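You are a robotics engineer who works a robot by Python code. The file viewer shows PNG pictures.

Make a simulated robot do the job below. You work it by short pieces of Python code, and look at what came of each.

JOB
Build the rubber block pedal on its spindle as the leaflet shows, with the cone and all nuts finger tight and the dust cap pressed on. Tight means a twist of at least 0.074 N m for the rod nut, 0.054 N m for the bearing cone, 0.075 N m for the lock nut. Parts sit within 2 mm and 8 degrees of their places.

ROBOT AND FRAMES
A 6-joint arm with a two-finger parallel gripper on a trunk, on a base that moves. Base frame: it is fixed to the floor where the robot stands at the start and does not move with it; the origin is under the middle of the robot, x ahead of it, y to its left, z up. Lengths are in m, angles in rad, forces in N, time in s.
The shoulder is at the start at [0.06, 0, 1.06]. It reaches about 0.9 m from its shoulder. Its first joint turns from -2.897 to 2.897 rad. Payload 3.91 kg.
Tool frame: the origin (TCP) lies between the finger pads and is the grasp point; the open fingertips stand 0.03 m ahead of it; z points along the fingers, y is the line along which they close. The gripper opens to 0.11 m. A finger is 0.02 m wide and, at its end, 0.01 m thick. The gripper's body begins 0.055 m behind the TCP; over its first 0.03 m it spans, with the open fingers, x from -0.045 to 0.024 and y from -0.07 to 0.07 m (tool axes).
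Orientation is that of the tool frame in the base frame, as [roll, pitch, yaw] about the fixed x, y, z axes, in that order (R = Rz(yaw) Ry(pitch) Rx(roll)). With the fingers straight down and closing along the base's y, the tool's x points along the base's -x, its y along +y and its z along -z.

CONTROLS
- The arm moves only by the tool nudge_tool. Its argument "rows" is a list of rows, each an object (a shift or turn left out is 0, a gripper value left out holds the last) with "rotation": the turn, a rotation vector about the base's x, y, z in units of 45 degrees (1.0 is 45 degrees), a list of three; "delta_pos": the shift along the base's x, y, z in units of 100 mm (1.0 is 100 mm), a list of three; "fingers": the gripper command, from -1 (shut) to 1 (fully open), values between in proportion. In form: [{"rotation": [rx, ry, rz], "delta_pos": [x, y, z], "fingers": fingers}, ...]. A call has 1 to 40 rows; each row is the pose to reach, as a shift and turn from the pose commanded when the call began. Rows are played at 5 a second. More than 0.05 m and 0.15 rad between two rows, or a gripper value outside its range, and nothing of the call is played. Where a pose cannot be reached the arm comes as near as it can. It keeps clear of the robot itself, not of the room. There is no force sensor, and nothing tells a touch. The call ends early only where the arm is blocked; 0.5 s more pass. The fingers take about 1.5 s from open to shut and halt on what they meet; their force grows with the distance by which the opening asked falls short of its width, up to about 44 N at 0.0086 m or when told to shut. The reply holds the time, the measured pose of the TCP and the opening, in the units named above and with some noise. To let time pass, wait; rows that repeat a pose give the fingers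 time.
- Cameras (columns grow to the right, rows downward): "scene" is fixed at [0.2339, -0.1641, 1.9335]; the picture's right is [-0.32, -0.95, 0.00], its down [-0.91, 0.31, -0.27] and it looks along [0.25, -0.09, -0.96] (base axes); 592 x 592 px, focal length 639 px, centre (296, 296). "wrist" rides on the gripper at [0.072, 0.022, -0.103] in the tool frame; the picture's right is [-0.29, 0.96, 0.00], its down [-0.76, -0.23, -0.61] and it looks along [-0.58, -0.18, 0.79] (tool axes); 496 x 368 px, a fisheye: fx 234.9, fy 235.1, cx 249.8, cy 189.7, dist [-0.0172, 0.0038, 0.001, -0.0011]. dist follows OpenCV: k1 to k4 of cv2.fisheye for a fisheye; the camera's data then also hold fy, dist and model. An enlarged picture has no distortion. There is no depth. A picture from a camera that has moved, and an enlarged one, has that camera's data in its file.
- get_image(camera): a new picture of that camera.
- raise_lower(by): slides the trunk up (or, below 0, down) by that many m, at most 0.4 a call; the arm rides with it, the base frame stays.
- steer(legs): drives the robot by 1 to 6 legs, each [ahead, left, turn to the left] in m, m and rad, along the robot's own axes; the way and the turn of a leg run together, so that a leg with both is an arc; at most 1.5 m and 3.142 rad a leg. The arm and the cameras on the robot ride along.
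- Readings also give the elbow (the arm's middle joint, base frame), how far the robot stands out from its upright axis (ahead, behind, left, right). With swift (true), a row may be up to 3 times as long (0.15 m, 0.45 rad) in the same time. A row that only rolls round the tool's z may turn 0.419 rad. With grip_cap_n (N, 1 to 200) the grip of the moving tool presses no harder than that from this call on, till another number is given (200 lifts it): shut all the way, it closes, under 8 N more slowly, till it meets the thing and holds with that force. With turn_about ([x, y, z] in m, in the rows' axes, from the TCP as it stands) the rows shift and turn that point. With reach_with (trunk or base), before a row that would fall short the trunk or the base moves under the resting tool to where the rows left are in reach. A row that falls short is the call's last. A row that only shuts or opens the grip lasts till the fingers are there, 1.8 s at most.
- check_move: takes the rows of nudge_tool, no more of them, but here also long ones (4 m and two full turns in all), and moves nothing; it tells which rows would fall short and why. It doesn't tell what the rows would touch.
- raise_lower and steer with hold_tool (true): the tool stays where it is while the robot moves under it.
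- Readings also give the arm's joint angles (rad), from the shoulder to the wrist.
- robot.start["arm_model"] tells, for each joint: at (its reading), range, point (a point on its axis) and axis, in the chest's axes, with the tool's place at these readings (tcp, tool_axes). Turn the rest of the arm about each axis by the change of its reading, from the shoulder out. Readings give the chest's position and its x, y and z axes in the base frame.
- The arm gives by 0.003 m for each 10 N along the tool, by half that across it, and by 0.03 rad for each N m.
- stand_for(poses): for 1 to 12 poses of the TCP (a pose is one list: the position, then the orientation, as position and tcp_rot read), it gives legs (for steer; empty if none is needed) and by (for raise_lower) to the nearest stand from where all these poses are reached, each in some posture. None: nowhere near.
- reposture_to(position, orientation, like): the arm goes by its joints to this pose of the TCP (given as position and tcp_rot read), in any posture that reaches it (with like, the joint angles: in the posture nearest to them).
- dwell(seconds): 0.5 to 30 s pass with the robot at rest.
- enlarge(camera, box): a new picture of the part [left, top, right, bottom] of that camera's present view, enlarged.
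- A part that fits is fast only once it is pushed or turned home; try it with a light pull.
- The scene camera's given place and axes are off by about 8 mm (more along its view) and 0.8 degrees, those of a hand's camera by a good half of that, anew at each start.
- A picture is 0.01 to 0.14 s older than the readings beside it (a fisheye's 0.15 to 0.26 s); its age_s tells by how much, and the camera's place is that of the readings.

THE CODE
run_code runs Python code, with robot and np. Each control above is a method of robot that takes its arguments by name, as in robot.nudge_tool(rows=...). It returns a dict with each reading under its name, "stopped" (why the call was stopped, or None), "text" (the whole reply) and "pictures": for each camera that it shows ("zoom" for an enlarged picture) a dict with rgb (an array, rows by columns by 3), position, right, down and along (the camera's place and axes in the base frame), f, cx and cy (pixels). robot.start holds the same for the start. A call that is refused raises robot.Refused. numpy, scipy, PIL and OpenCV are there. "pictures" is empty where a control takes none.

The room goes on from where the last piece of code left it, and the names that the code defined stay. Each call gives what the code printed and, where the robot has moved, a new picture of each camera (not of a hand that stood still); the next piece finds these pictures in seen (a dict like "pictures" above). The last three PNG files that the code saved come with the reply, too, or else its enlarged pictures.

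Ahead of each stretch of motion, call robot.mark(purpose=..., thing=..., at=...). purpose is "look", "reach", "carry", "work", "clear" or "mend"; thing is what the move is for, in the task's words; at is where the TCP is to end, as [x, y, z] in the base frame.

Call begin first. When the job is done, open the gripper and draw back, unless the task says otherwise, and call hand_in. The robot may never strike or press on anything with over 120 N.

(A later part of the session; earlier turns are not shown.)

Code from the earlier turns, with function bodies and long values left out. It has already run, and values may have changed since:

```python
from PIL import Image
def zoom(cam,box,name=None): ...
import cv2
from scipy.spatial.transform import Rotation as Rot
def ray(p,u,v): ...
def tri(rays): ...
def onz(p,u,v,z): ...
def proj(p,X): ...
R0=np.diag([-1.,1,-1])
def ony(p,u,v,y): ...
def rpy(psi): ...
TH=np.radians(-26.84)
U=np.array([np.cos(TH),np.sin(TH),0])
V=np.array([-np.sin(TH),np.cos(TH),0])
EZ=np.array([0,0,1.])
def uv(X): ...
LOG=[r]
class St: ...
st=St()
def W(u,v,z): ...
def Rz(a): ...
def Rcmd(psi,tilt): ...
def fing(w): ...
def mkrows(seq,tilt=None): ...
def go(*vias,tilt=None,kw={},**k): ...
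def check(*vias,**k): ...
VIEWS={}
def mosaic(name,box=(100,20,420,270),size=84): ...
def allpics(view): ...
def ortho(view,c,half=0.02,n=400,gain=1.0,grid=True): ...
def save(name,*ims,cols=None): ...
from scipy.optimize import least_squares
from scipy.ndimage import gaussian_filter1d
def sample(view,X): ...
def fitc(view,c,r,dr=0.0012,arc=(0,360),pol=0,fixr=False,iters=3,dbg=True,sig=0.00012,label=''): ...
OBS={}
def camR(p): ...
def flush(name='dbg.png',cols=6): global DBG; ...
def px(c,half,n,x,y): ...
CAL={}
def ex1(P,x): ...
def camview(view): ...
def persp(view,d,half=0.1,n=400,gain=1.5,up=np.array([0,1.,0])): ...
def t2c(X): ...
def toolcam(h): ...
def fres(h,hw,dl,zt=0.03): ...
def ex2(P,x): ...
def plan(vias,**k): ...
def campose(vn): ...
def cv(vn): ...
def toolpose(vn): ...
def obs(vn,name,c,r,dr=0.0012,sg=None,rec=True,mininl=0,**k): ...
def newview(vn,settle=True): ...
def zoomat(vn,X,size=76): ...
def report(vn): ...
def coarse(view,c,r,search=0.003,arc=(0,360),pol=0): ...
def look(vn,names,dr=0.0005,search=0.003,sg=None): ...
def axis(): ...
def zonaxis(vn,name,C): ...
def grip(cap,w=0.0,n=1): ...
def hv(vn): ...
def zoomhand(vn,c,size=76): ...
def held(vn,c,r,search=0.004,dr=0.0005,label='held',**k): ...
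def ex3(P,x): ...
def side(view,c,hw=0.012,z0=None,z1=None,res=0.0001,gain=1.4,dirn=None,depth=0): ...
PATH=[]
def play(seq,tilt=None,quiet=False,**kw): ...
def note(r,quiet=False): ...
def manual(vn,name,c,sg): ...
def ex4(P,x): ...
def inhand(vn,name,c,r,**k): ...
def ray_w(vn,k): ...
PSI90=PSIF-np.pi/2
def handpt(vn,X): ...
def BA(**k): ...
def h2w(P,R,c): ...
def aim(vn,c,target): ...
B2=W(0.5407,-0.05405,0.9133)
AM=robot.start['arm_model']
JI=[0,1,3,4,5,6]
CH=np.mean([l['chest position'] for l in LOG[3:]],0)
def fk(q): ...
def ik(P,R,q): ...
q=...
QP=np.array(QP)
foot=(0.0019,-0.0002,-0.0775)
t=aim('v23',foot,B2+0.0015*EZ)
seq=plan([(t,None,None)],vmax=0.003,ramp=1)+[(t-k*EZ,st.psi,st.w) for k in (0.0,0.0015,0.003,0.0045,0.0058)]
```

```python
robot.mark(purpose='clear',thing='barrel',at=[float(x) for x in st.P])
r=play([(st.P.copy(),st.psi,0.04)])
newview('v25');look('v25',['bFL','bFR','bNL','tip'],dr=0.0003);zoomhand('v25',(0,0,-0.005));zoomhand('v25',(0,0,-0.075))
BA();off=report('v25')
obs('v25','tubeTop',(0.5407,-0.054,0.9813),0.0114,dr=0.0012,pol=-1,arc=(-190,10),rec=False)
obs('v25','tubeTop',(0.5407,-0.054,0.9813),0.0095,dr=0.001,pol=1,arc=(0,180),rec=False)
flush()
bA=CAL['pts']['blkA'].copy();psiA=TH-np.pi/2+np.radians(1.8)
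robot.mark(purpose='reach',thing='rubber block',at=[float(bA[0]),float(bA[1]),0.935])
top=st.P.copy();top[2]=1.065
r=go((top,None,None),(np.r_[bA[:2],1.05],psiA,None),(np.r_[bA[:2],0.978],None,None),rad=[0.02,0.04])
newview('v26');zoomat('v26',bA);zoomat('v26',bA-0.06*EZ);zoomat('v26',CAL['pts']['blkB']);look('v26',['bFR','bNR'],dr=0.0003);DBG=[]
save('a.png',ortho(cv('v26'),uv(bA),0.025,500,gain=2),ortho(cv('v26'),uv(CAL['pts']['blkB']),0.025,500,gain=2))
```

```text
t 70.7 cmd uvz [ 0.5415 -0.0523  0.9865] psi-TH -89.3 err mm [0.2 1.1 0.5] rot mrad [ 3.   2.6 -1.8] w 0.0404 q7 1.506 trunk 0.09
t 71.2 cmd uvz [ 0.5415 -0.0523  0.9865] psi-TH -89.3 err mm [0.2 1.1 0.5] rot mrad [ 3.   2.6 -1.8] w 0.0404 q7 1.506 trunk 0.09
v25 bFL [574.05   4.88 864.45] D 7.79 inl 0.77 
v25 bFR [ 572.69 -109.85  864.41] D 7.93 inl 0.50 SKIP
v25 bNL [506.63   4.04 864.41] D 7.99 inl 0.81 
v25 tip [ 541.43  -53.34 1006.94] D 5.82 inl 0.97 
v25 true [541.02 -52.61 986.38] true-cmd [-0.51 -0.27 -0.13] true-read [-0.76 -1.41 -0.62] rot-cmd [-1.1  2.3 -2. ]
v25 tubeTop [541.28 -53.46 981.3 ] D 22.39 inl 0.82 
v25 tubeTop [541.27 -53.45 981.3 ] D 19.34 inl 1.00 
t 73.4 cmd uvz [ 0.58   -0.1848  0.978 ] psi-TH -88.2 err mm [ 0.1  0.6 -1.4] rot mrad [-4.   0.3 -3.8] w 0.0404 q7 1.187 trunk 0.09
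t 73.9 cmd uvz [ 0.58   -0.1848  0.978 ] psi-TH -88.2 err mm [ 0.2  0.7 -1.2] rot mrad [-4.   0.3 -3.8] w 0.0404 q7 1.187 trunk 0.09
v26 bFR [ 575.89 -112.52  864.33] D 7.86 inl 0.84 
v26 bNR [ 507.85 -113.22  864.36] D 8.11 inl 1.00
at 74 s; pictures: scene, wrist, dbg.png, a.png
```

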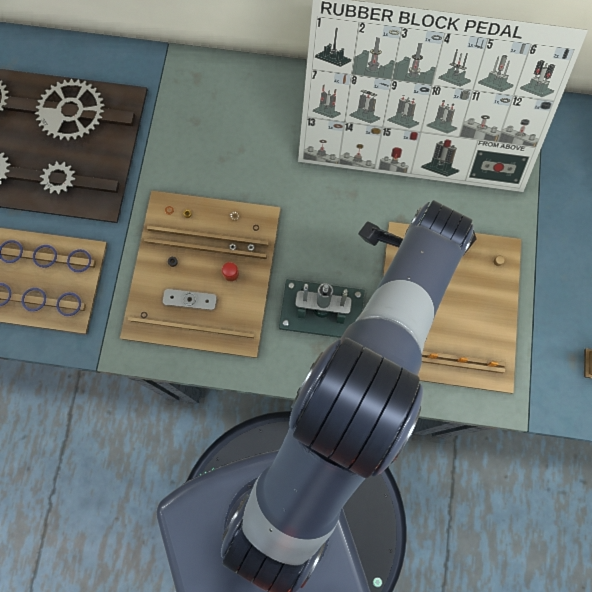

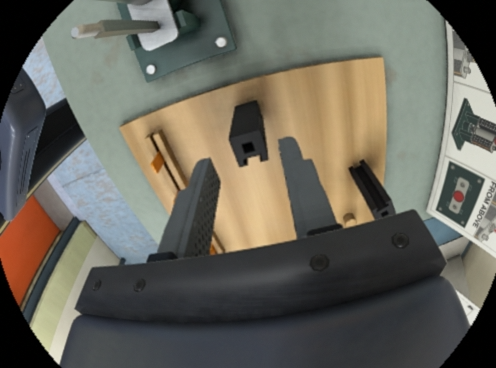

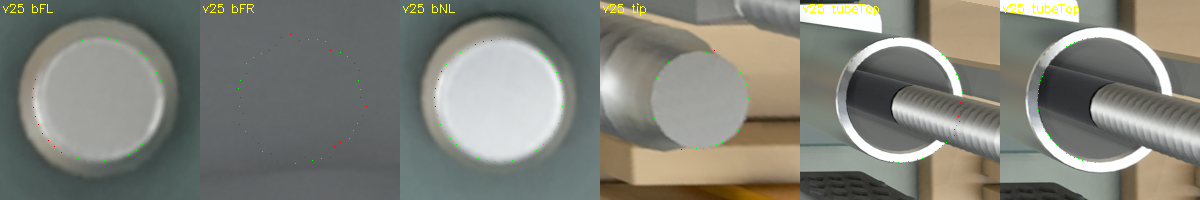

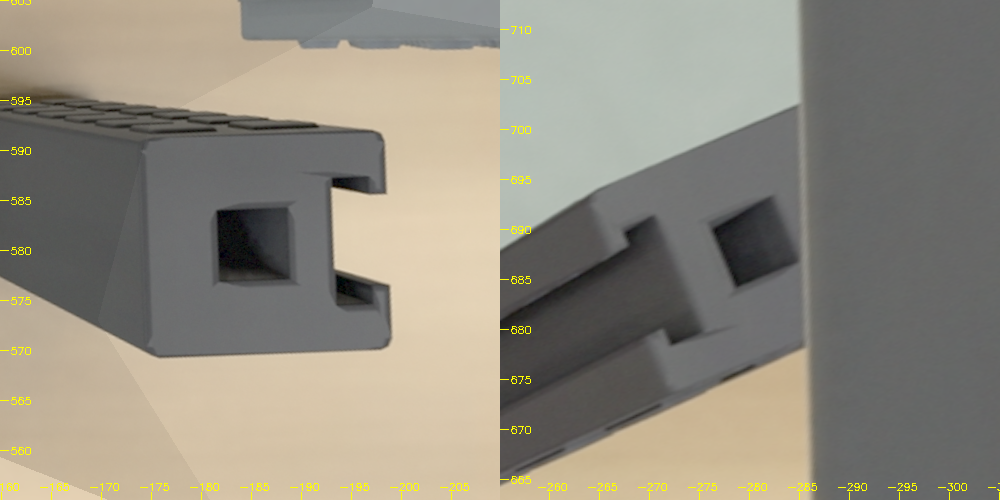

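```python
manual('v26','blkA',px(uv(bA),0.025,500,255,244),0.0005)
BA();off=report('v26');bA=CAL['pts']['blkA'].copy();print(uv(bA))
def fitedge(view,a,b,search=0.0015,pol=0,n=40,label='',nrm=None,sig=0.00012):
    """edge near the 3D segment a-b (uvz); searched along nrm (default: horizontal, left of a->b). returns the shifted ends"""
    a=np.array(a,float);b=np.array(b,float);d=(b-a)/np.linalg.norm(b-a)
    nr=np.array([-d[1],d[0],0]) if nrm is None else np.array(nrm,float);nr/=np.linalg.norm(nr)
    t=np.linspace(0,1,n);s=np.arange(-search-0.0004,search+0.0004,0.00003)
    Q=a+t[:,None,None]*(b-a)+s[None,:,None]*nr
    im=gaussian_filter1d(sample(view,Q@np.array([U,V,EZ])),1.0,axis=0)
    g=gaussian_filter1d(im,sig/0.00003,axis=1,order=1);m=np.linalg.norm(g,axis=2) if pol==0 else np.maximum(pol*g.sum(2),0)
    m[:,np.abs(s)>search]=0;o=s[m.argmax(1)]*1000
    f=least_squares(lambda x:x[0]+(x[1]-x[0])*t-o,[np.median(o)]*2,loss='cauchy',f_scale=0.06)
    inl=np.mean(np.abs(f.fun)<0.12);A_=a+f.x[0]/1000*nr;B_=b+f.x[1]/1000*nr
    if label: print(label,'mid',np.round((A_+B_)*500,2),'turn %.2f deg'%np.degrees((f.x[1]-f.x[0])/1000/np.linalg.norm(b-a)),'inl %.2f'%inl)
    return A_,B_
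r=go((np.r_[bA[:2],0.966]-off,None,None),(np.r_[bA[:2],0.935]-off,None,None),vmax=0.015,rad=0.005)
r=grip(15)
newview('v27');look('v27',['bFR','bNR'],dr=0.0003);DBG=[];BA();report('v27')
zoomhand('v27',(0,0,-0.005));zoomhand('v27',(-0.005,0,-0.065));print(handpt('v27',bA)*1000)
save('a.png',ortho(hv('v27'),(0,0,handpt('v27',bA)[2]),0.02,500,gain=2),ortho(hv('v27'),(0,0,handpt('v27',bA)[2]-0.072),0.02,500,gain=2))
```

```text
v26 true [ 579.61 -185.47  976.44] true-cmd [-0.43 -0.66 -1.56] true-read [-0.6  -1.41 -0.36] rot-cmd [-6.3  0.2 -3.8]
[ 0.5802 -0.1849  0.9295]
t 75.4 cmd uvz [ 0.5806 -0.1843  0.9366] psi-TH -88.2 err mm [ 1.6  0.3 -0.7] rot mrad [-4.   0.3 -3.8] w 0.0404 q7 1.19 trunk 0.09
t 77.3 cmd uvz [ 0.5806 -0.1843  0.9366] psi-TH -88.2 err mm [ 0.9 -0.4  0.7] rot mrad [-2.1  3.5  3.2] w 0.0216 q7 1.183 trunk 0.09
t 77.8 cmd uvz [ 0.5806 -0.1843  0.9366] psi-TH -88.2 err mm [ 1.  -0.5  0.8] rot mrad [-2.1  3.5  3.2] w 0.0216 q7 1.183 trunk 0.09
v27 bFR [ 576.44 -113.79  864.42] D 7.84 inl 0.83 
v27 bNR [ 508.33 -114.59  864.4 ] D 8.14 inl 0.91 
v27 true [ 580.63 -184.83  936.47] true-cmd [ 0.04 -0.57 -0.09] true-read [-0.93 -0.1  -0.93] rot-cmd [-6.9  1.6  2.2]
[ 0.0263 -0.4583 -6.9754]
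at 78 s; pictures: scene, wrist, a.png
```

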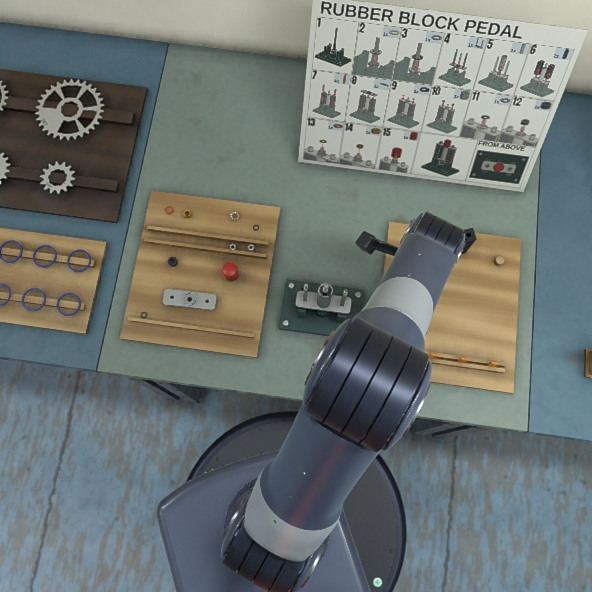

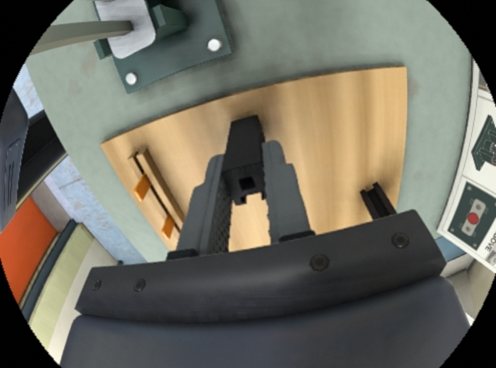

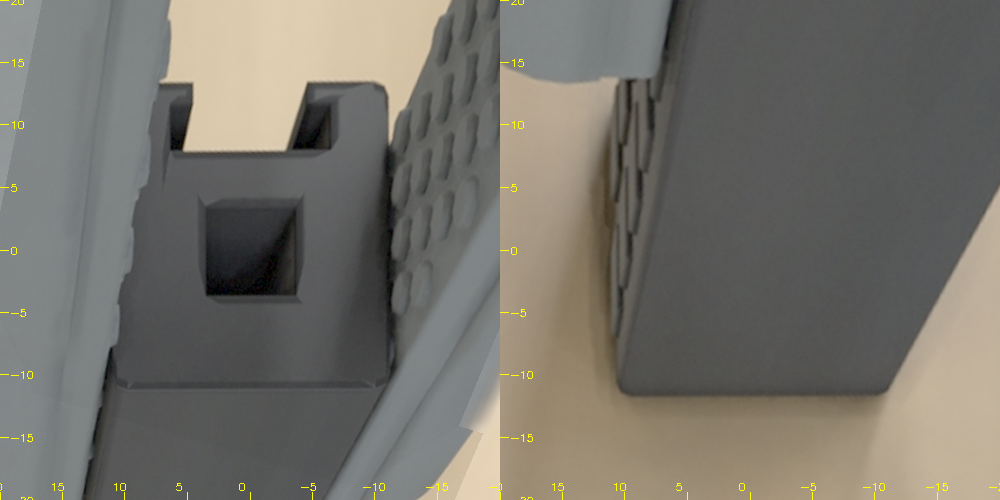

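```python
rR=CAL['pts']['rR'].copy();rL=CAL['pts']['rL'].copy();print(uv(rR),uv(rL))
robot.mark(purpose='carry',thing='rubber block',at=[float(rR[0]),float(rR[1]),0.988])
xy=rR[:2]-0.0006*V[:2]
r=go((st.P+0.10*EZ,None,None),(np.r_[xy-0.04*V[:2]+0.01*U[:2],1.10],PSI90,None),(np.r_[xy,1.094],None,None),(np.r_[xy,1.081],None,None),rad=[0.04,0.03,0.006],vmax=0.035)
newview('v28');look('v28',['bFL','bFR','bNL','bNR','tip'],dr=0.0003);look('v28',['rL'],dr=0.0002)
zoomhand('v28',(0,0,-0.005));zoomhand('v28',(-0.005,0,-0.075))
BA();off=report('v28');flush()
def blockhand(vn,zt=-0.007):
    h=hv(vn)
    a,b=fitedge(h,(-0.0116,-0.008,zt-0.072),(-0.0116,0.008,zt-0.072),label='bottom edge')
    c,d=fitedge(h,(0.008,-0.002,zt),(0.008,0.004,zt),label='slot floor')
    e,f=fitedge(h,(-0.0108,-0.0108,zt-0.05),(-0.0114,-0.0108,zt-0.07),nrm=(0,1,0),label='right edge')
    return (a+b)/2,(e+f)/2
blockhand('v27');blockhand('v28')
Image.fromarray(zoom('wrist',[185,50,315,180])['rgb']).save('b.png')
```

```text
[ 0.5412 -0.0851  0.9939] [ 0.5404 -0.0231  0.9939]
t 80.2 cmd uvz [ 0.5412 -0.0857  1.081 ] psi-TH -89.3 err mm [ 2.4  0.5 -0.7] rot mrad [-1.  -0.6 -1.8] w 0.0216 q7 1.417 trunk 0.09
t 80.7 cmd uvz [ 0.5412 -0.0857  1.081 ] psi-TH -89.3 err mm [ 2.2  0.4 -0.5] rot mrad [ 1.  -0.6 -1.8] w 0.0216 q7 1.415 trunk 0.09
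v28 bFL [572.87   5.61 864.39] D 7.94 inl 0.81 
v28 bFR [ 574.41 -112.79  864.37] D 7.83 inl 1.00 
v28 bNL [504.79   4.77 864.34] D 8.09 inl 0.97 
v28 bNR [ 506.33 -113.71  864.36] D 7.92 inl 0.98 
v28 tip [ 539.76  -54.14 1006.84] D 5.95 inl 1.00 
v28 rL [539.67 -23.28 993.9 ] D 4.00 inl 1.00 
v28 true [ 542.04  -87.02 1081.3 ] true-cmd [ 0.87 -1.28  0.3 ] true-read [-1.34 -1.66  0.8 ] rot-cmd [-2.  -1.9 -3.2]
bottom edge mid [-11.74   0.   -79.  ] turn 0.20 deg inl 1.00
slot floor mid [ 7.94  1.   -7.  ] turn 0.36 deg inl 1.00
right edge mid [-11.1  -11.07 -67.  ] turn 0.50 deg inl 1.00
bottom edge mid [-11.75   0.   -79.  ] turn -0.24 deg inl 0.88
slot floor mid [ 7.94  1.   -7.  ] turn 0.31 deg inl 1.00
right edge mid [-11.1  -11.05 -67.  ] turn 0.58 deg inl 1.00
at 81 s; pictures: scene, wrist, dbg.png, b.png
```

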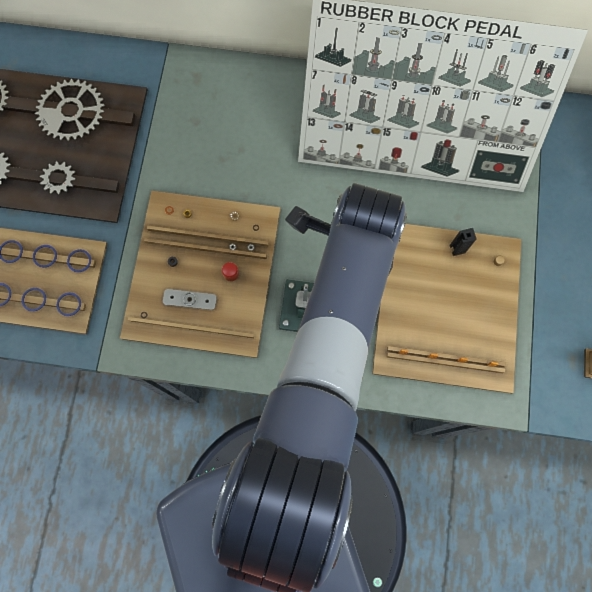

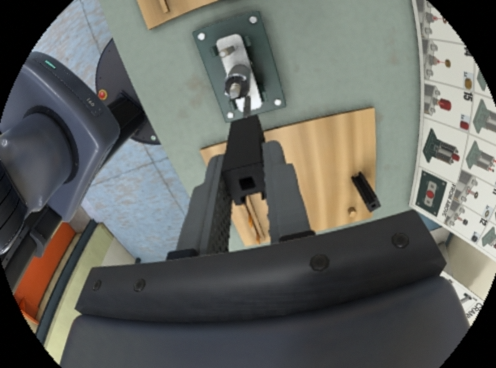

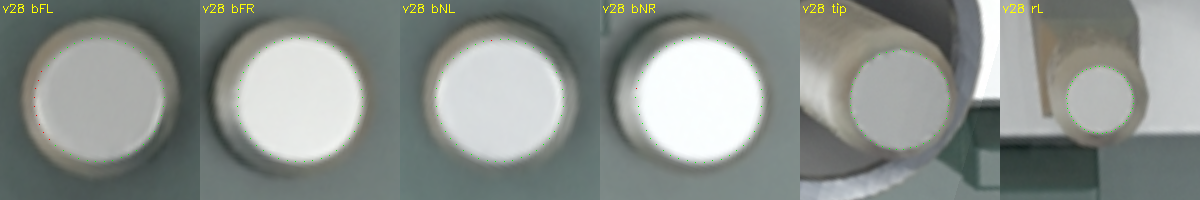

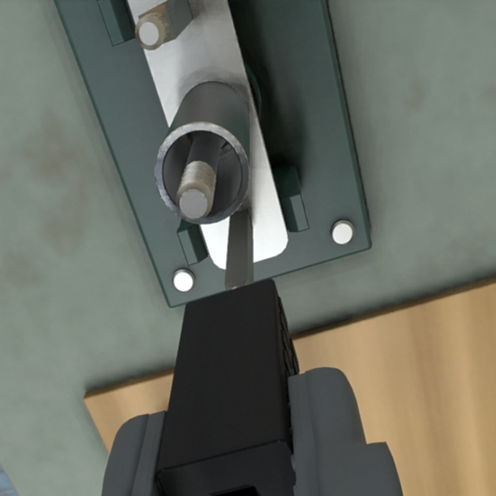

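```python
print(uv(CAL['pts']['rL']),uv(CAL['pts']['tip']))
hole=(-0.00075,-0.00015,-0.079)
rR=W(0.5412,-0.0849,0.9939)
t=aim('v28',hole,rR+0.004*EZ)
r=go((t,None,None),(t-0.016*EZ,None,None),(t-0.044*EZ+0.0003*V,None,None),vmax=0.006,rad=0.002,ramp=2)
newview('v29');look('v29',['bFL','bFR','bNL','bNR','tip'],dr=0.0003);look('v29',['rL'],dr=0.0002)
zoomhand('v29',(0,0,-0.005));zoomhand('v29',(-0.005,0,-0.075))
BA();off=report('v29');flush();blockhand('v29')
print(uv(h2w(*toolpose('v29'),hole))*1000)
Image.fromarray(zoom('wrist',[185,70,315,200])['rgb']).save('b.png')
```

```text
[ 0.5406 -0.0232  0.9936] [ 0.5407 -0.0539  1.0069]
t 83.0 cmd uvz [ 0.5403 -0.0839  1.0326] psi-TH -89.3 err mm [ 2.   0.7 -0.3] rot mrad [-1.  -0.6 -1.8] w 0.0216 q7 1.421 trunk 0.09
t 83.5 cmd uvz [ 0.5403 -0.0839  1.0326] psi-TH -89.3 err mm [ 1.9  0.6 -0.2] rot mrad [-1.  -0.6 -1.8] w 0.0216 q7 1.421 trunk 0.09
v29 bFL [574.76   5.48 864.42] D 7.91 inl 0.82 
v29 bFR [ 576.17 -112.44  864.4 ] D 7.79 inl 1.00 
v29 bNL [506.94   4.55 864.37] D 8.07 inl 0.87 
v29 bNR [ 508.35 -113.35  864.39] D 7.88 inl 0.70 
v29 tip [ 541.36  -53.65 1006.89] D 6.36 inl 0.64 SKIP
v29 rL [541.12 -22.56 993.63] D 4.00 inl 1.00 
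v29 true [ 540.86  -85.76 1032.1 ] true-cmd [ 0.53 -1.85 -0.51] true-read [-1.34 -2.5  -0.3 ] rot-cmd [ 1.4 -0.1 -3.4]
bottom edge mid [-11.37   0.   -79.  ] turn 4.11 deg inl 0.47
slot floor mid [ 7.95  1.   -7.  ] turn 0.21 deg inl 1.00
right edge mid [-11.1  -11.03 -67.  ] turn 0.39 deg inl 0.88
[540.7124 -84.9005 953.0981]
at 84 s; pictures: scene, wrist, dbg.png, b.png
```

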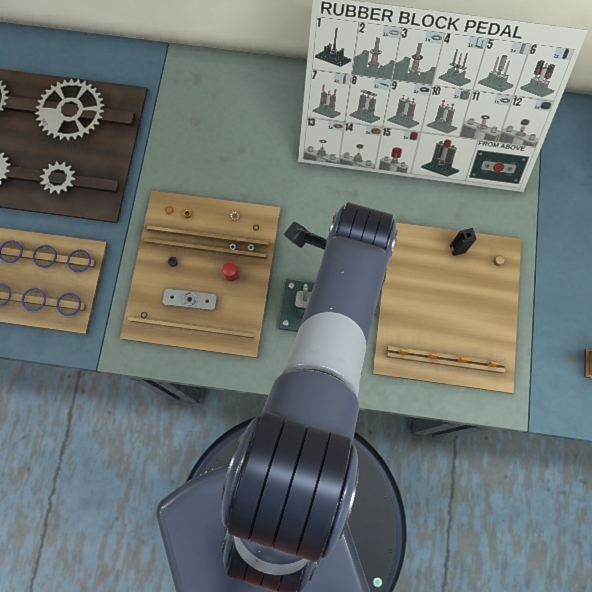

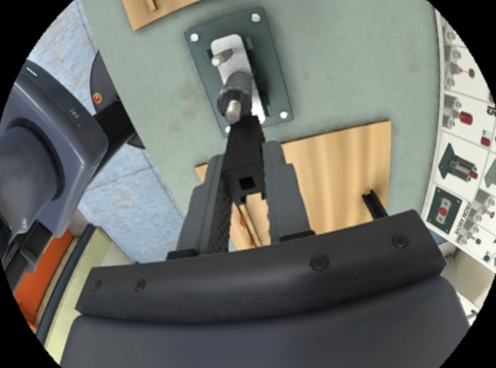

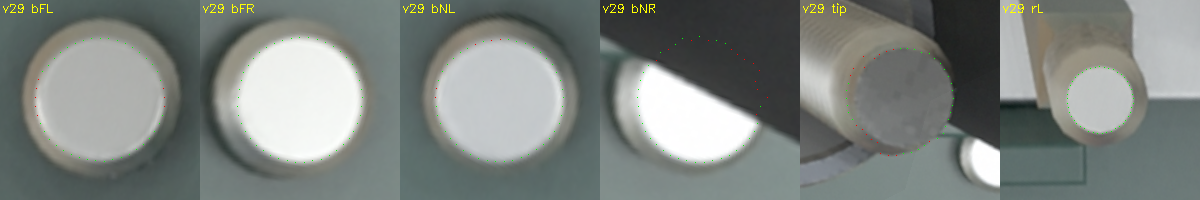

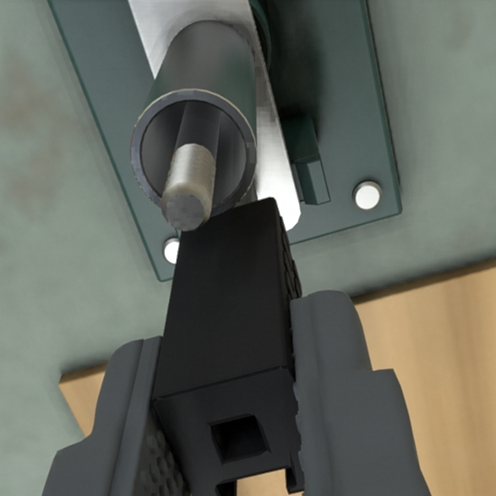

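```python
r=go((st.P+W(0.0003,0.0005,0.9093-0.9531),None,None),vmax=0.007,ramp=2.5)
robot.mark(purpose='clear',thing='rubber block',at=[float(x) for x in st.P])
r=play([(st.P.copy(),st.psi,0.04)])
newview('v30');look('v30',['bFL','bFR','bNL','bNR','tip'],dr=0.0003);look('v30',['rL','rR'],dr=0.0002)
zoomhand('v30',(0,0,-0.005));zoomhand('v30',(-0.005,0,-0.075))
BA();off=report('v30');flush()
print(uv(CAL['pts']['rL']),uv(CAL['pts']['rR']),uv(CAL['pts']['tip']))
save('a.png',ortho(cv('v30'),(0.541,-0.075,0.9813),0.035,700,gain=2))
```

```text
t 85.6 cmd uvz [ 0.5406 -0.0834  0.9888] psi-TH -89.3 err mm [ 0.9 -0.3 -0. ] rot mrad [-4.  -3.6 -0.8] w 0.0216 q7 1.426 trunk 0.09
t 86.2 cmd uvz [ 0.5406 -0.0834  0.9888] psi-TH -89.3 err mm [-0.4  0.4 -1.5] rot mrad [-4.  -1.6 -0.8] w 0.0398 q7 1.429 trunk 0.09
t 86.7 cmd uvz [ 0.5406 -0.0834  0.9888] psi-TH -89.3 err mm [-0.4  0.2 -1.3] rot mrad [-4.  -1.6 -0.8] w 0.0398 q7 1.428 trunk 0.09
v30 bFL [573.12   6.23 864.38] D 7.88 inl 0.86 
v30 bFR [ 574.57 -111.59  864.36] D 7.75 inl 1.00 
v30 bNL [505.27   5.36 864.33] D 8.09 inl 0.91 
v30 bNR [ 504.6  -113.02  864.35] D 7.73 inl 0.42 SKIP
v30 tip [ 540.15  -53.27 1006.9 ] D 5.90 inl 0.83 
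v30 rL [539.77 -22.04 993.65] D 4.00 inl 1.00 
v30 rR [540.27 -83.6  993.9 ] D 4.00 inl 0.98 
v30 true [539.98 -83.88 987.99] true-cmd [-0.65 -0.47 -0.81] true-read [-0.3  -0.66  0.49] rot-cmd [-4.  -3.2 -3.1]
[ 0.5403 -0.0229  0.9938] [ 0.5408 -0.0846  0.9942] [ 0.5407 -0.0539  1.0069]
at 87 s; pictures: scene, wrist, dbg.png, a.png
```

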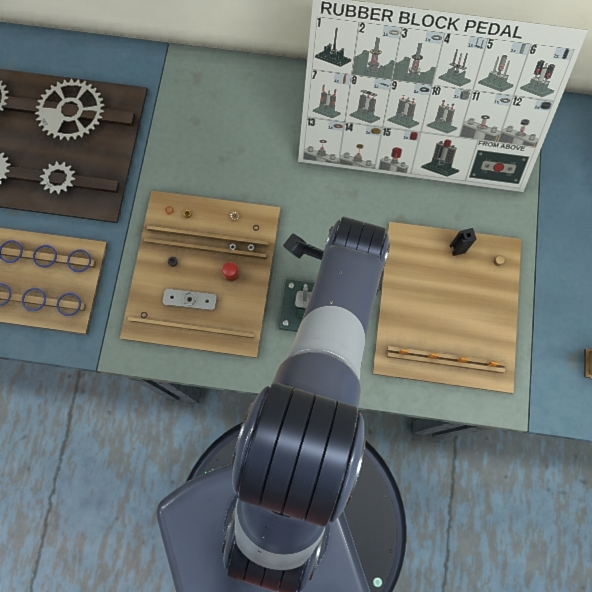

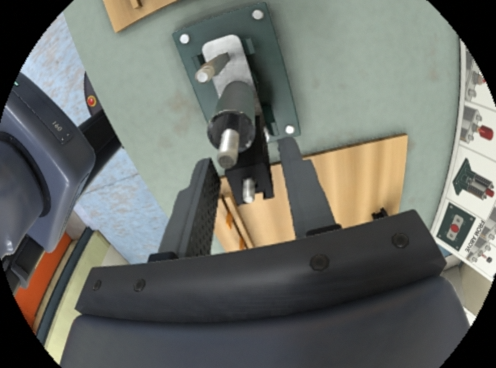

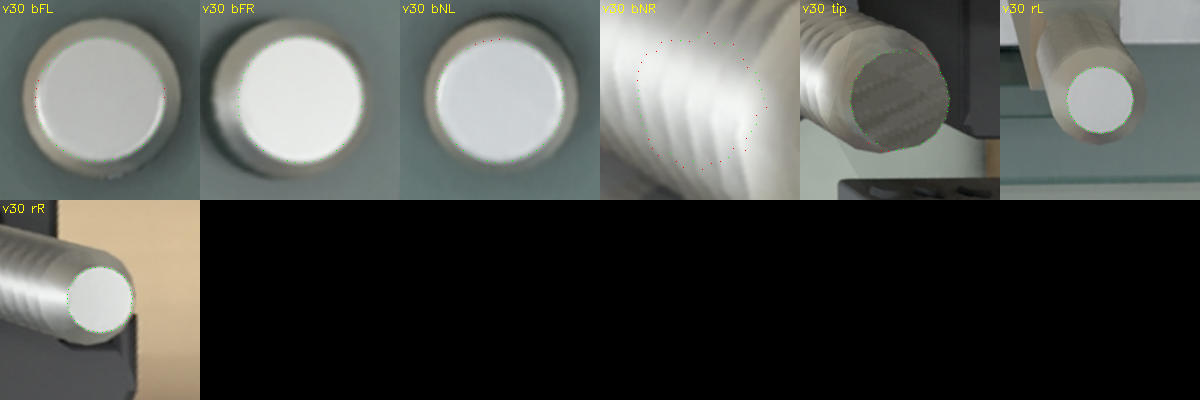

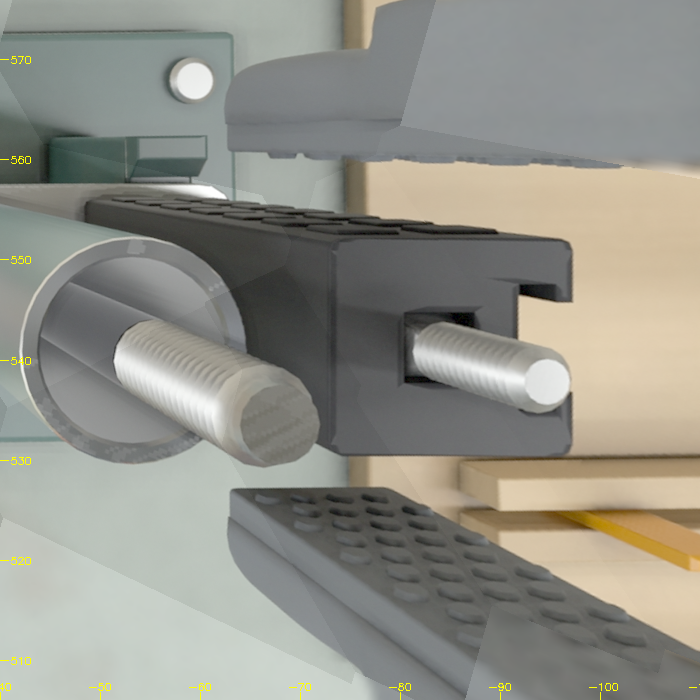

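```python
bB=CAL['pts']['blkB'].copy();psiB=TH-np.pi/2+np.radians(22.4)
robot.mark(purpose='reach',thing='second rubber block',at=[float(bB[0]),float(bB[1]),0.935])
top=st.P.copy();top[2]=1.06
r=go((top,None,None),(np.r_[bB[:2],1.04],psiB,None),(np.r_[bB[:2],0.975],None,None),rad=[0.02,0.04])
newview('v31');zoomat('v31',bB);zoomat('v31',bB-0.06*EZ)
save('a.png',ortho(cv('v31'),uv(bB),0.025,500,gain=2),ortho(hv('v31'),(0,0,handpt('v31',bB)[2]),0.025,500,gain=2))
print(handpt('v31',bB)*1000)
```

```text
t 90.0 cmd uvz [ 0.6881 -0.2801  0.975 ] psi-TH -67.6 err mm [ 0.7 -0.4  1.5] rot mrad [-1.6 -1.3 -0.3] w 0.0398 q7 0.731 trunk 0.09
t 90.5 cmd uvz [ 0.6881 -0.2801  0.975 ] psi-TH -67.6 err mm [ 0.7 -0.4  1.3] rot mrad [-2.5  0.7 -0.3] w 0.0398 q7 0.731 trunk 0.09
[ -0.4141  -0.392  -47.6235]
at 91 s; pictures: scene, wrist, a.png
```

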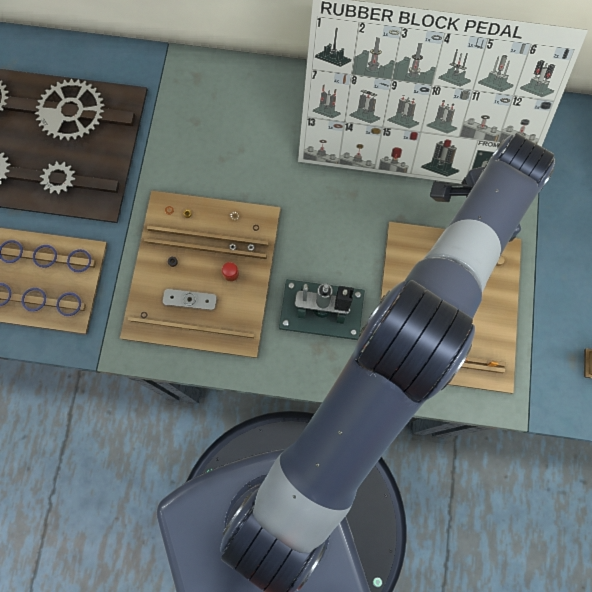

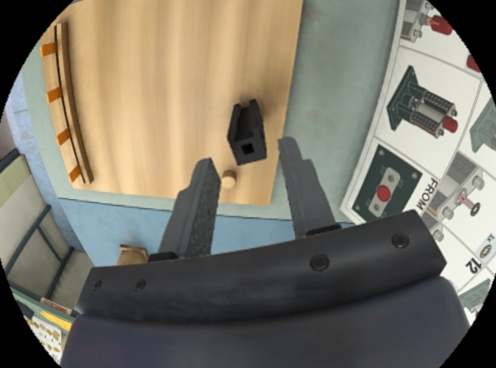

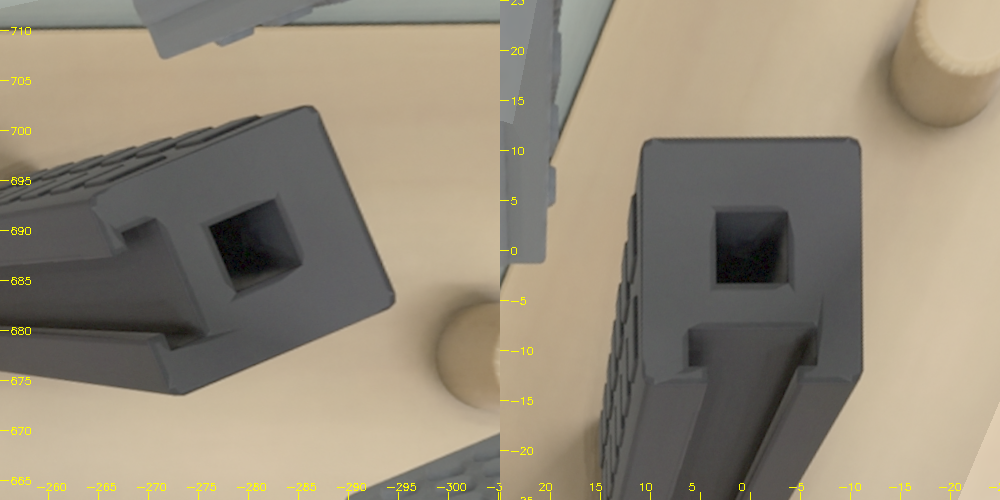

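```python
r=go((st.P-0.0395*EZ,None,None),vmax=0.015)
r=grip(15)
newview('v32');zoomhand('v32',(0,0,-0.005));zoomhand('v32',(-0.008,0,-0.07))
print(handpt('v32',bB)*1000)
h=hv('v32')
for zt_ in (-0.006,-0.007,-0.008):
    fitedge(h,(0.011,-0.008,zt_),(0.011,0.004,zt_),label='far top edge')
    fitedge(h,(-0.0134,-0.0052,zt_-0.072),(-0.0134,-0.009,zt_-0.072),label='bottom lip R')
save('a.png',ortho(h,(0,0,-0.007),0.02,500,gain=2),ortho(h,(0,0,-0.079),0.02,500,gain=2))
```

```text
t 92.2 cmd uvz [ 0.6881 -0.2801  0.9355] psi-TH -67.6 err mm [0.3 0.5 0.6] rot mrad [-2.5  0.7 -0.3] w 0.0398 q7 0.73 trunk 0.09
t 93.9 cmd uvz [ 0.6881 -0.2801  0.9355] psi-TH -67.6 err mm [-0.1  0.5  1. ] rot mrad [-1.6 -1.3 -0.3] w 0.0218 q7 0.73 trunk 0.09
t 94.4 cmd uvz [ 0.6881 -0.2801  0.9355] psi-TH -67.6 err mm [-0.1  0.6  1. ] rot mrad [-1.6 -1.3 -0.3] w 0.0218 q7 0.73 trunk 0.09
[-0.7374  1.1447 -5.921 ]
far top edge mid [10.77 -2.   -6.  ] turn 0.00 deg inl 1.00
bottom lip R mid [-14.08  -7.1  -78.  ] turn -0.25 deg inl 1.00
far top edge mid [11.55 -2.   -7.  ] turn -0.01 deg inl 1.00
bottom lip R mid [-13.75  -7.1  -79.  ] turn -0.15 deg inl 1.00
far top edge mid [12.36 -2.   -8.  ] turn 0.00 deg inl 1.00
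bottom lip R mid [-13.43  -7.1  -80.  ] turn -0.23 deg inl 1.00
at 94 s; pictures: scene, wrist, a.png
```

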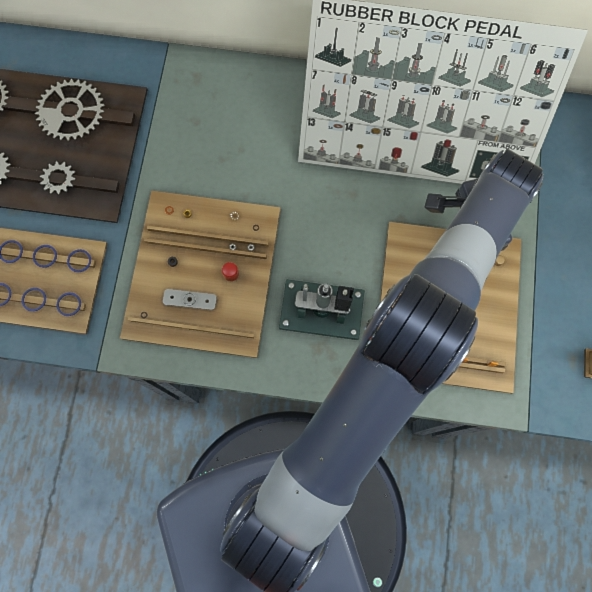

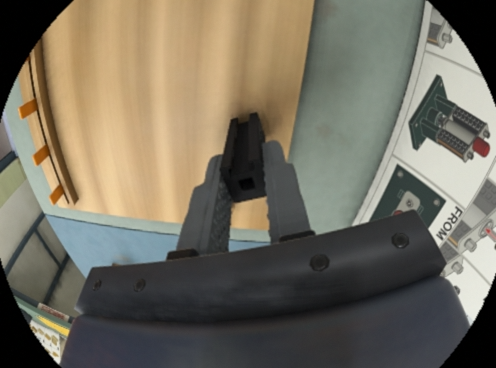

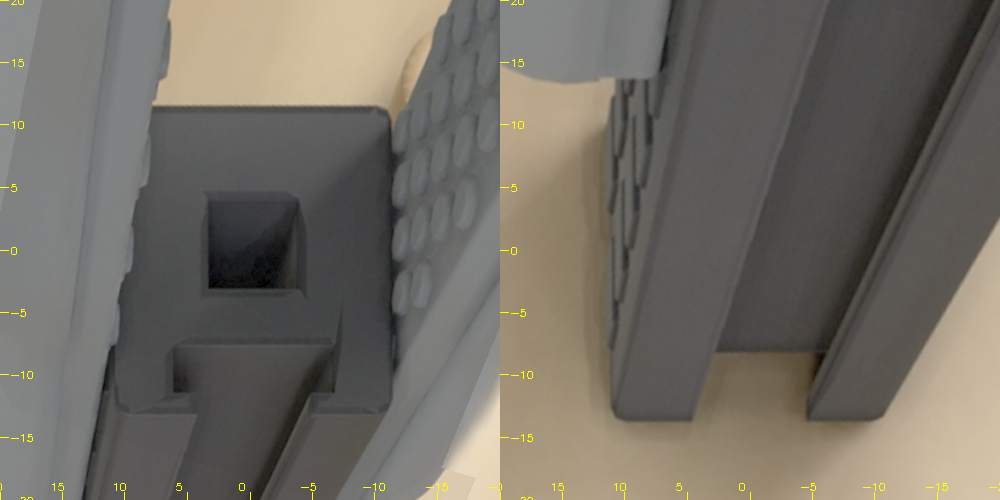

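```python
rL=CAL['pts']['rL'].copy()
robot.mark(purpose='carry',thing='second rubber block',at=[float(rL[0]),float(rL[1]),0.988])
xy=rL[:2]-0.0003*V[:2]
r=go((st.P+0.10*EZ,None,None),(np.r_[xy-0.09*V[:2]+0.055*U[:2],1.108],PSI90+0.05,None),(np.r_[xy,1.108],PSI90,None),(np.r_[xy,1.080],None,None),rad=[0.05,0.04,0.012],vmax=0.038)
newview('v33');look('v33',['bFL','bFR','bNL','bNR','tip'],dr=0.0003)
zoomhand('v33',(0,0,-0.005));zoomhand('v33',(-0.005,0,-0.075))
BA();off=report('v33');flush()
h=hv('v33');zt_=-0.0062
fitedge(h,(0.011,-0.008,zt_),(0.011,0.004,zt_),label='far top edge')
fitedge(h,(-0.0134,-0.0052,zt_-0.072),(-0.0134,-0.009,zt_-0.072),label='bottom lip R')
Image.fromarray(zoom('wrist',[185,40,325,180])['rgb']).save('b.png')
```

```text
t 98.2 cmd uvz [ 0.5403 -0.0232  1.08  ] psi-TH -89.3 err mm [ 0.1 -0.4  0. ] rot mrad [3.  1.6 6.2] w 0.0218 q7 1.576 trunk 0.09
t 98.7 cmd uvz [ 0.5403 -0.0232  1.08  ] psi-TH -89.3 err mm [ 0.1 -0.4  0. ] rot mrad [3.  1.6 6.2] w 0.0218 q7 1.576 trunk 0.09
v33 bFL [574.59   5.87 864.33] D 7.81 inl 0.82 
v33 bFR [ 575.81 -112.19  864.31] D 7.84 inl 1.00 
v33 bNL [506.7    5.16 864.29] D 7.89 inl 0.87 
v33 bNR [ 505.59 -113.61  864.3 ] D 8.23 inl 0.41 SKIP
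v33 tip [ 541.49  -55.2  1006.93] D 5.99 inl 0.46 SKIP
v33 true [ 539.07  -24.61 1080.53] true-cmd [-1.27 -1.37  0.53] true-read [-1.33 -0.95  0.53] rot-cmd [-2.7  1.   3.8]
far top edge mid [10.92 -2.   -6.2 ] turn 0.00 deg inl 1.00
bottom lip R mid [-14.01  -7.1  -78.2 ] turn 0.02 deg inl 1.00
at 99 s; pictures: scene, wrist, dbg.png, b.png
```

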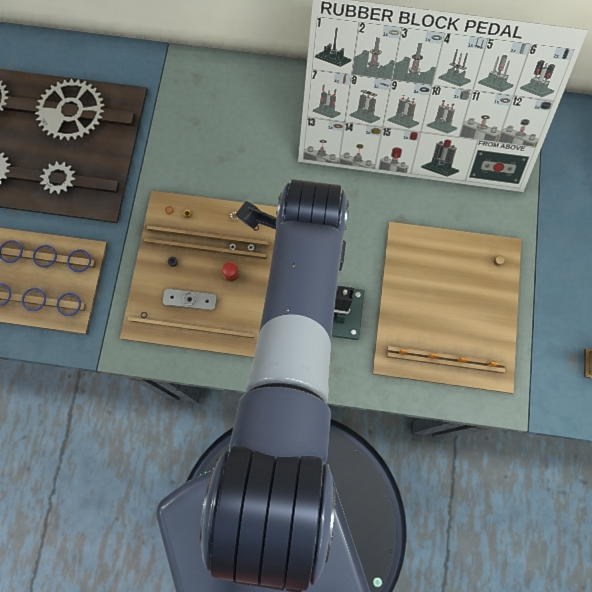

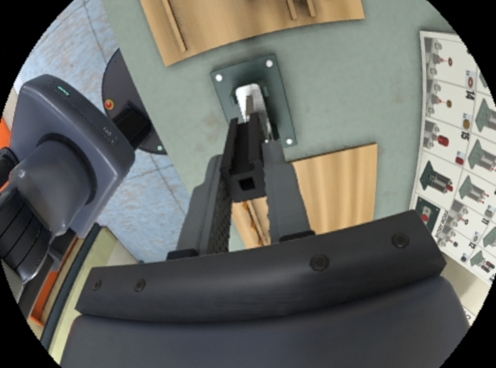

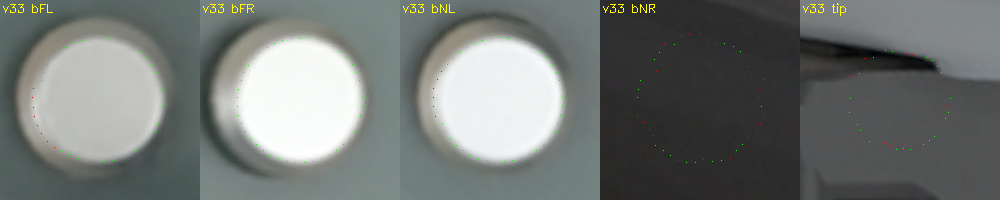

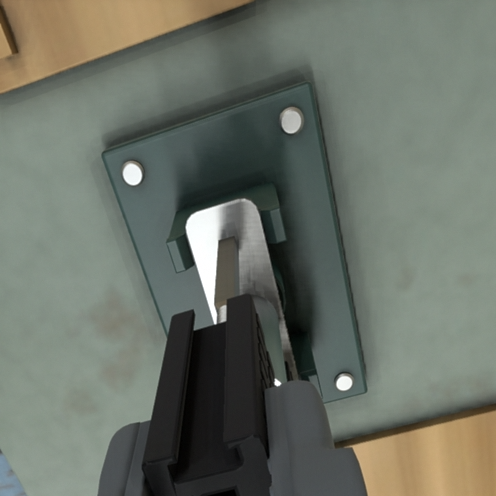

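```python
hole=(-0.0006,-0.00015,-0.0782)
rL=W(0.5403,-0.0229,0.9939)
t=aim('v33',hole,rL+0.004*EZ)
r=go((t,None,None),(t-0.016*EZ,None,None),(t-0.044*EZ+0.0002*V,None,None),vmax=0.006,rad=0.002,ramp=2)
newview('v34');look('v34',['bFL','bFR','bNL','bNR'],dr=0.0003)
zoomhand('v34',(0,0,-0.005));zoomhand('v34',(-0.005,0,-0.075))
BA();off=report('v34');flush()
h=hv('v34')
fitedge(h,(0.011,-0.008,zt_),(0.011,0.004,zt_),label='far top edge')
fitedge(h,(-0.0134,-0.0052,zt_-0.072),(-0.0134,-0.009,zt_-0.072),label='bottom lip R')
print(uv(h2w(*toolpose('v34'),hole))*1000)
Image.fromarray(zoom('wrist',[185,70,315,200])['rgb']).save('b.png')
```

```text
t 101.0 cmd uvz [ 0.5418 -0.0217  1.0316] psi-TH -89.3 err mm [ 0.5  0.2 -0.7] rot mrad [1.  1.6 6.2] w 0.0218 q7 1.585 trunk 0.09
t 101.5 cmd uvz [ 0.5418 -0.0217  1.0316] psi-TH -89.3 err mm [ 0.5  0.2 -0.7] rot mrad [1.  1.6 6.2] w 0.0218 q7 1.585 trunk 0.09
v34 bFL [573.43   5.57 864.31] D 7.79 inl 0.81 
v34 bFR [ 574.89 -112.54  864.29] D 7.85 inl 1.00 
v34 bNL [505.33   4.82 864.26] D 7.88 inl 0.89 
v34 bNR [ 504.26 -110.33  864.28] D 8.03 inl 0.39 SKIP
v34 true [ 541.36  -22.15 1031.18] true-cmd [-0.45 -0.44 -0.39] true-read [-1.   -0.61  0.28] rot-cmd [-5.3  3.9  4.7]
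far top edge mid [10.94 -2.   -6.2 ] turn -0.31 deg inl 0.78
bottom lip R mid [-14.03  -7.1  -78.2 ] turn -1.22 deg inl 0.80
[540.8999 -21.9731 952.9822]
at 102 s; pictures: scene, wrist, dbg.png, b.png
```

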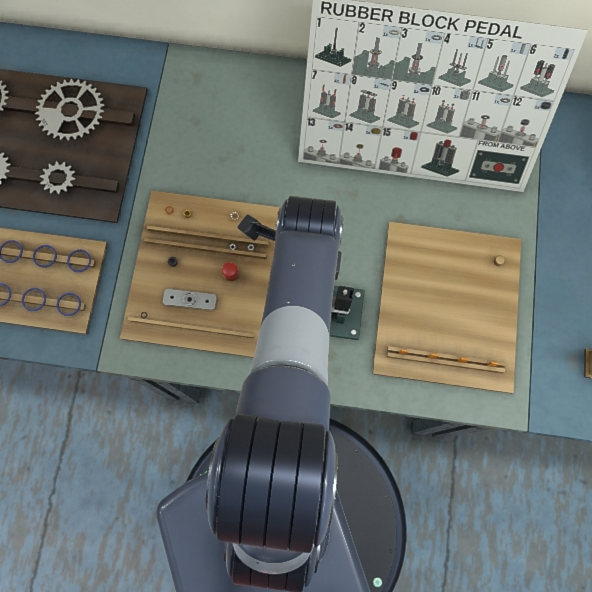

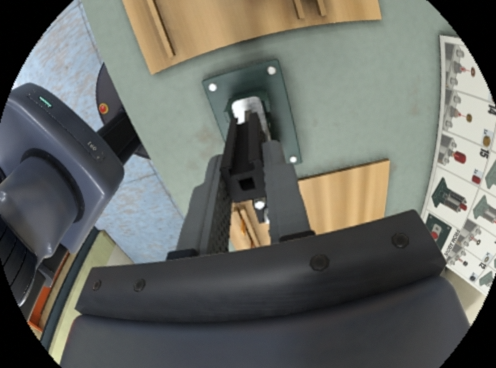

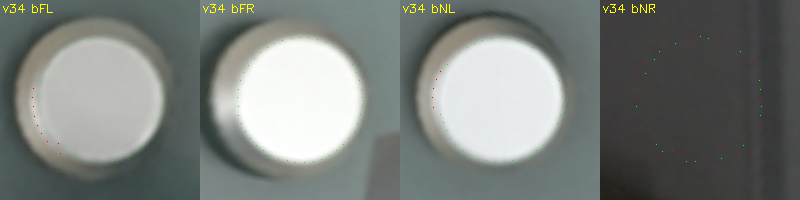

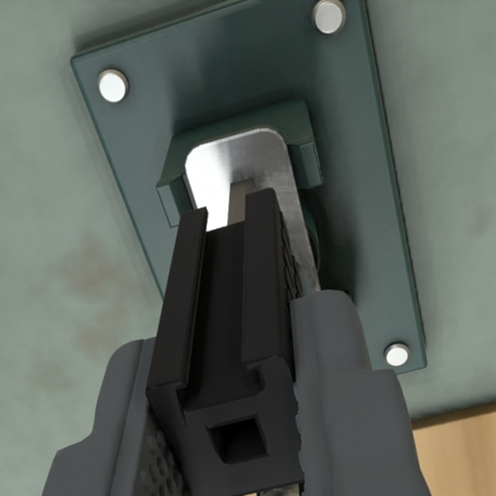

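```python
r=go((st.P+W(-0.0006,-0.0007,0.9093-0.953),None,None),vmax=0.007,ramp=2.5)
robot.mark(purpose='clear',thing='second rubber block',at=[float(x) for x in st.P])
r=play([(st.P.copy(),st.psi,0.04)])
def forget(*names):
    # parts that may have shifted: keep earlier sightings under an old name
    st.gen=getattr(st,'gen',0)+1
    for k in list(OBS):
        if k[1] in names: OBS[(k[0],k[1]+'_%d'%st.gen)]=OBS.pop(k)
forget('rL','rR')
newview('v35');look('v35',['bFL','bFR','bNL','bNR','tip'],dr=0.0003);look('v35',['rL','rR'],dr=0.0002)
zoomhand('v35',(0,0,-0.005));zoomhand('v35',(-0.005,0,-0.075));zoomhand('v35',(-0.01,0,-0.03))
BA();off=report('v35');flush()
def atz(vn,k,z):
    p,d=ray_w(vn,k);return p+d*(z-p[2])/d[2]
for k in ['rL','rR']:
    if ('v35',k) in OBS: print(k,uv(atz('v35',k,0.9939))*1000)
save('a.png',ortho(cv('v35'),(0.541,-0.035,0.9813),0.035,700,gain=2))
Image.fromarray(zoom('wrist',[185,90,335,240])['rgb']).save('b.png')
```

```text
t 103.5 cmd uvz [ 0.5412 -0.0224  0.9879] psi-TH -89.3 err mm [ 1.1 -0.4  0.7] rot mrad [3.  1.6 6.2] w 0.0218 q7 1.578 trunk 0.09
t 104.3 cmd uvz [ 0.5412 -0.0224  0.9879] psi-TH -89.3 err mm [ 0.5 -0.3  0.4] rot mrad [ 3.   3.6 -3.8] w 0.0399 q7 1.588 trunk 0.09
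t 104.8 cmd uvz [ 0.5412 -0.0224  0.9879] psi-TH -89.3 err mm [ 0.5 -0.3  0.4] rot mrad [ 3.   3.6 -3.8] w 0.0399 q7 1.588 trunk 0.09
v35 bFL [574.46   6.25 864.33] D 7.69 inl 0.86 
v35 bFR [ 573.45 -115.12  864.31] D 7.90 inl 0.46 SKIP
v35 bNL [506.67   5.61 864.28] D 7.85 inl 0.87 
v35 bNR [ 509.54 -114.21  864.3 ] D 7.04 inl 0.51 SKIP
v35 tip [ 541.54  -55.12 1006.92] D 6.23 inl 0.48 SKIP
v35 rL [541.49 -21.59 993.84] D 4.00 inl 0.99 
v35 rR [537.8  -84.4  994.19] D 4.00 inl 0.57 SKIP
v35 true [540.68 -23.38 987.44] true-cmd [-0.54 -0.96 -0.43] true-read [-1.06 -0.62 -0.86] rot-cmd [-2.2  3.3 -5.4]
rL [540.9642 -22.4703 993.9   ]
at 105 s; pictures: scene, wrist, dbg.png, a.png, b.png
```

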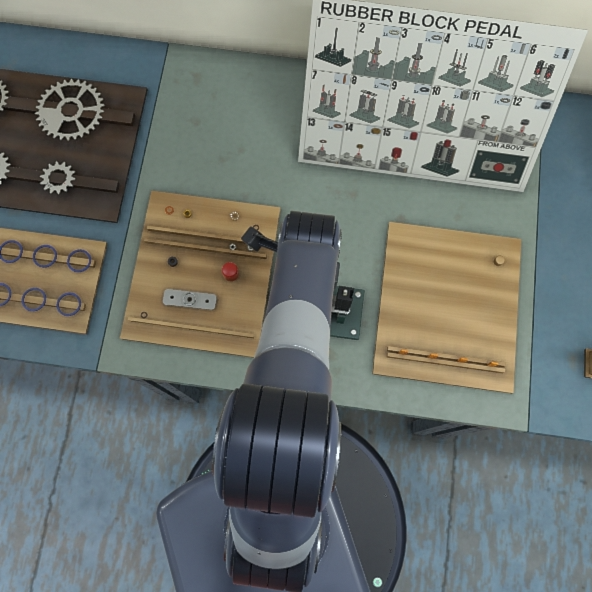

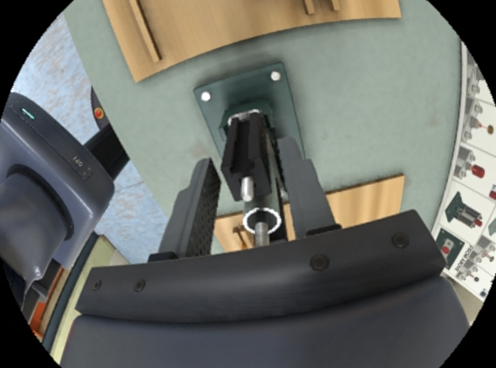

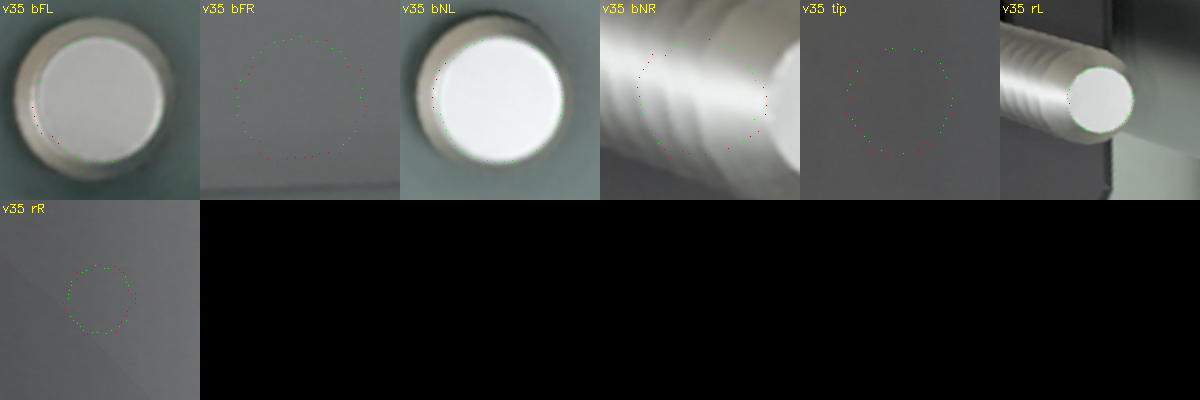

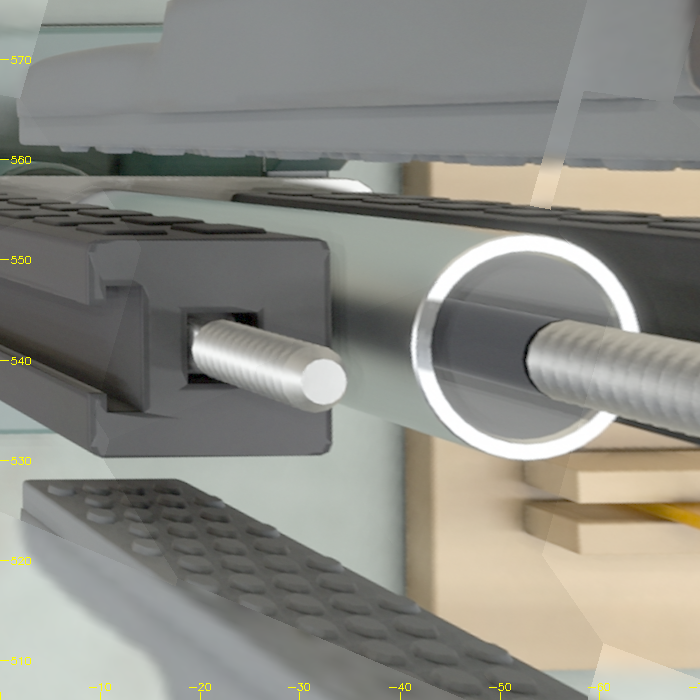

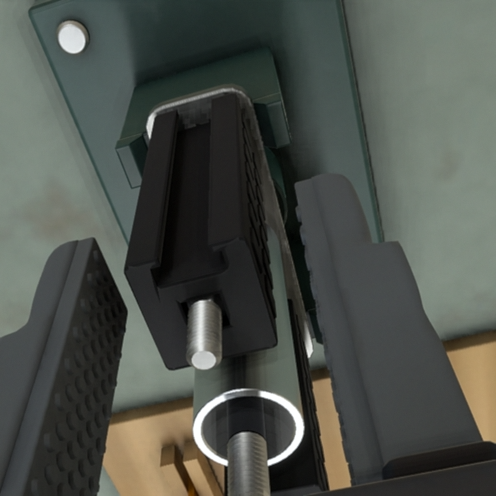

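```python
def strip(vn,c,hu,hv_,res=0.0002,gain=1.2):
    tu=np.arange(hu,-hu,-res);tv=np.arange(hv_,-hv_,-res)
    X=W(*c)[None,None]+tu[:,None,None]*U+tv[None,:,None]*V
    im=np.clip(255*(sample(cv(vn),X)/255)**(1/gain),0,255).astype(np.uint8).copy()
    for g in np.arange(np.ceil((c[1]-hv_)/0.01),np.floor((c[1]+hv_)/0.01)+1)*0.01:
        q=int(round((c[1]+hv_-g)/res));cv2.line(im,(q,0),(q,6),(0,0,255),1);cv2.putText(im,'%.0f'%(g*1000),(q-14,16),0,0.33,(0,0,255),1)
    for g in np.arange(np.ceil((c[0]-hu)/0.005),np.floor((c[0]+hu)/0.005)+1)*0.005:
        q=int(round((c[0]+hu-g)/res));cv2.line(im,(0,q),(6,q),(0,0,255),1);cv2.putText(im,'%.0f'%(g*1000),(8,q+4),0,0.33,(0,0,255),1)
    return im
save('a.png',*[strip(vn,(0.482,-0.272,0.893),0.018,0.105,res=0.00015) for vn in ['scene','v0','v2','v15']],cols=1)
```

```text
at 105 s; pictures: a.png
```

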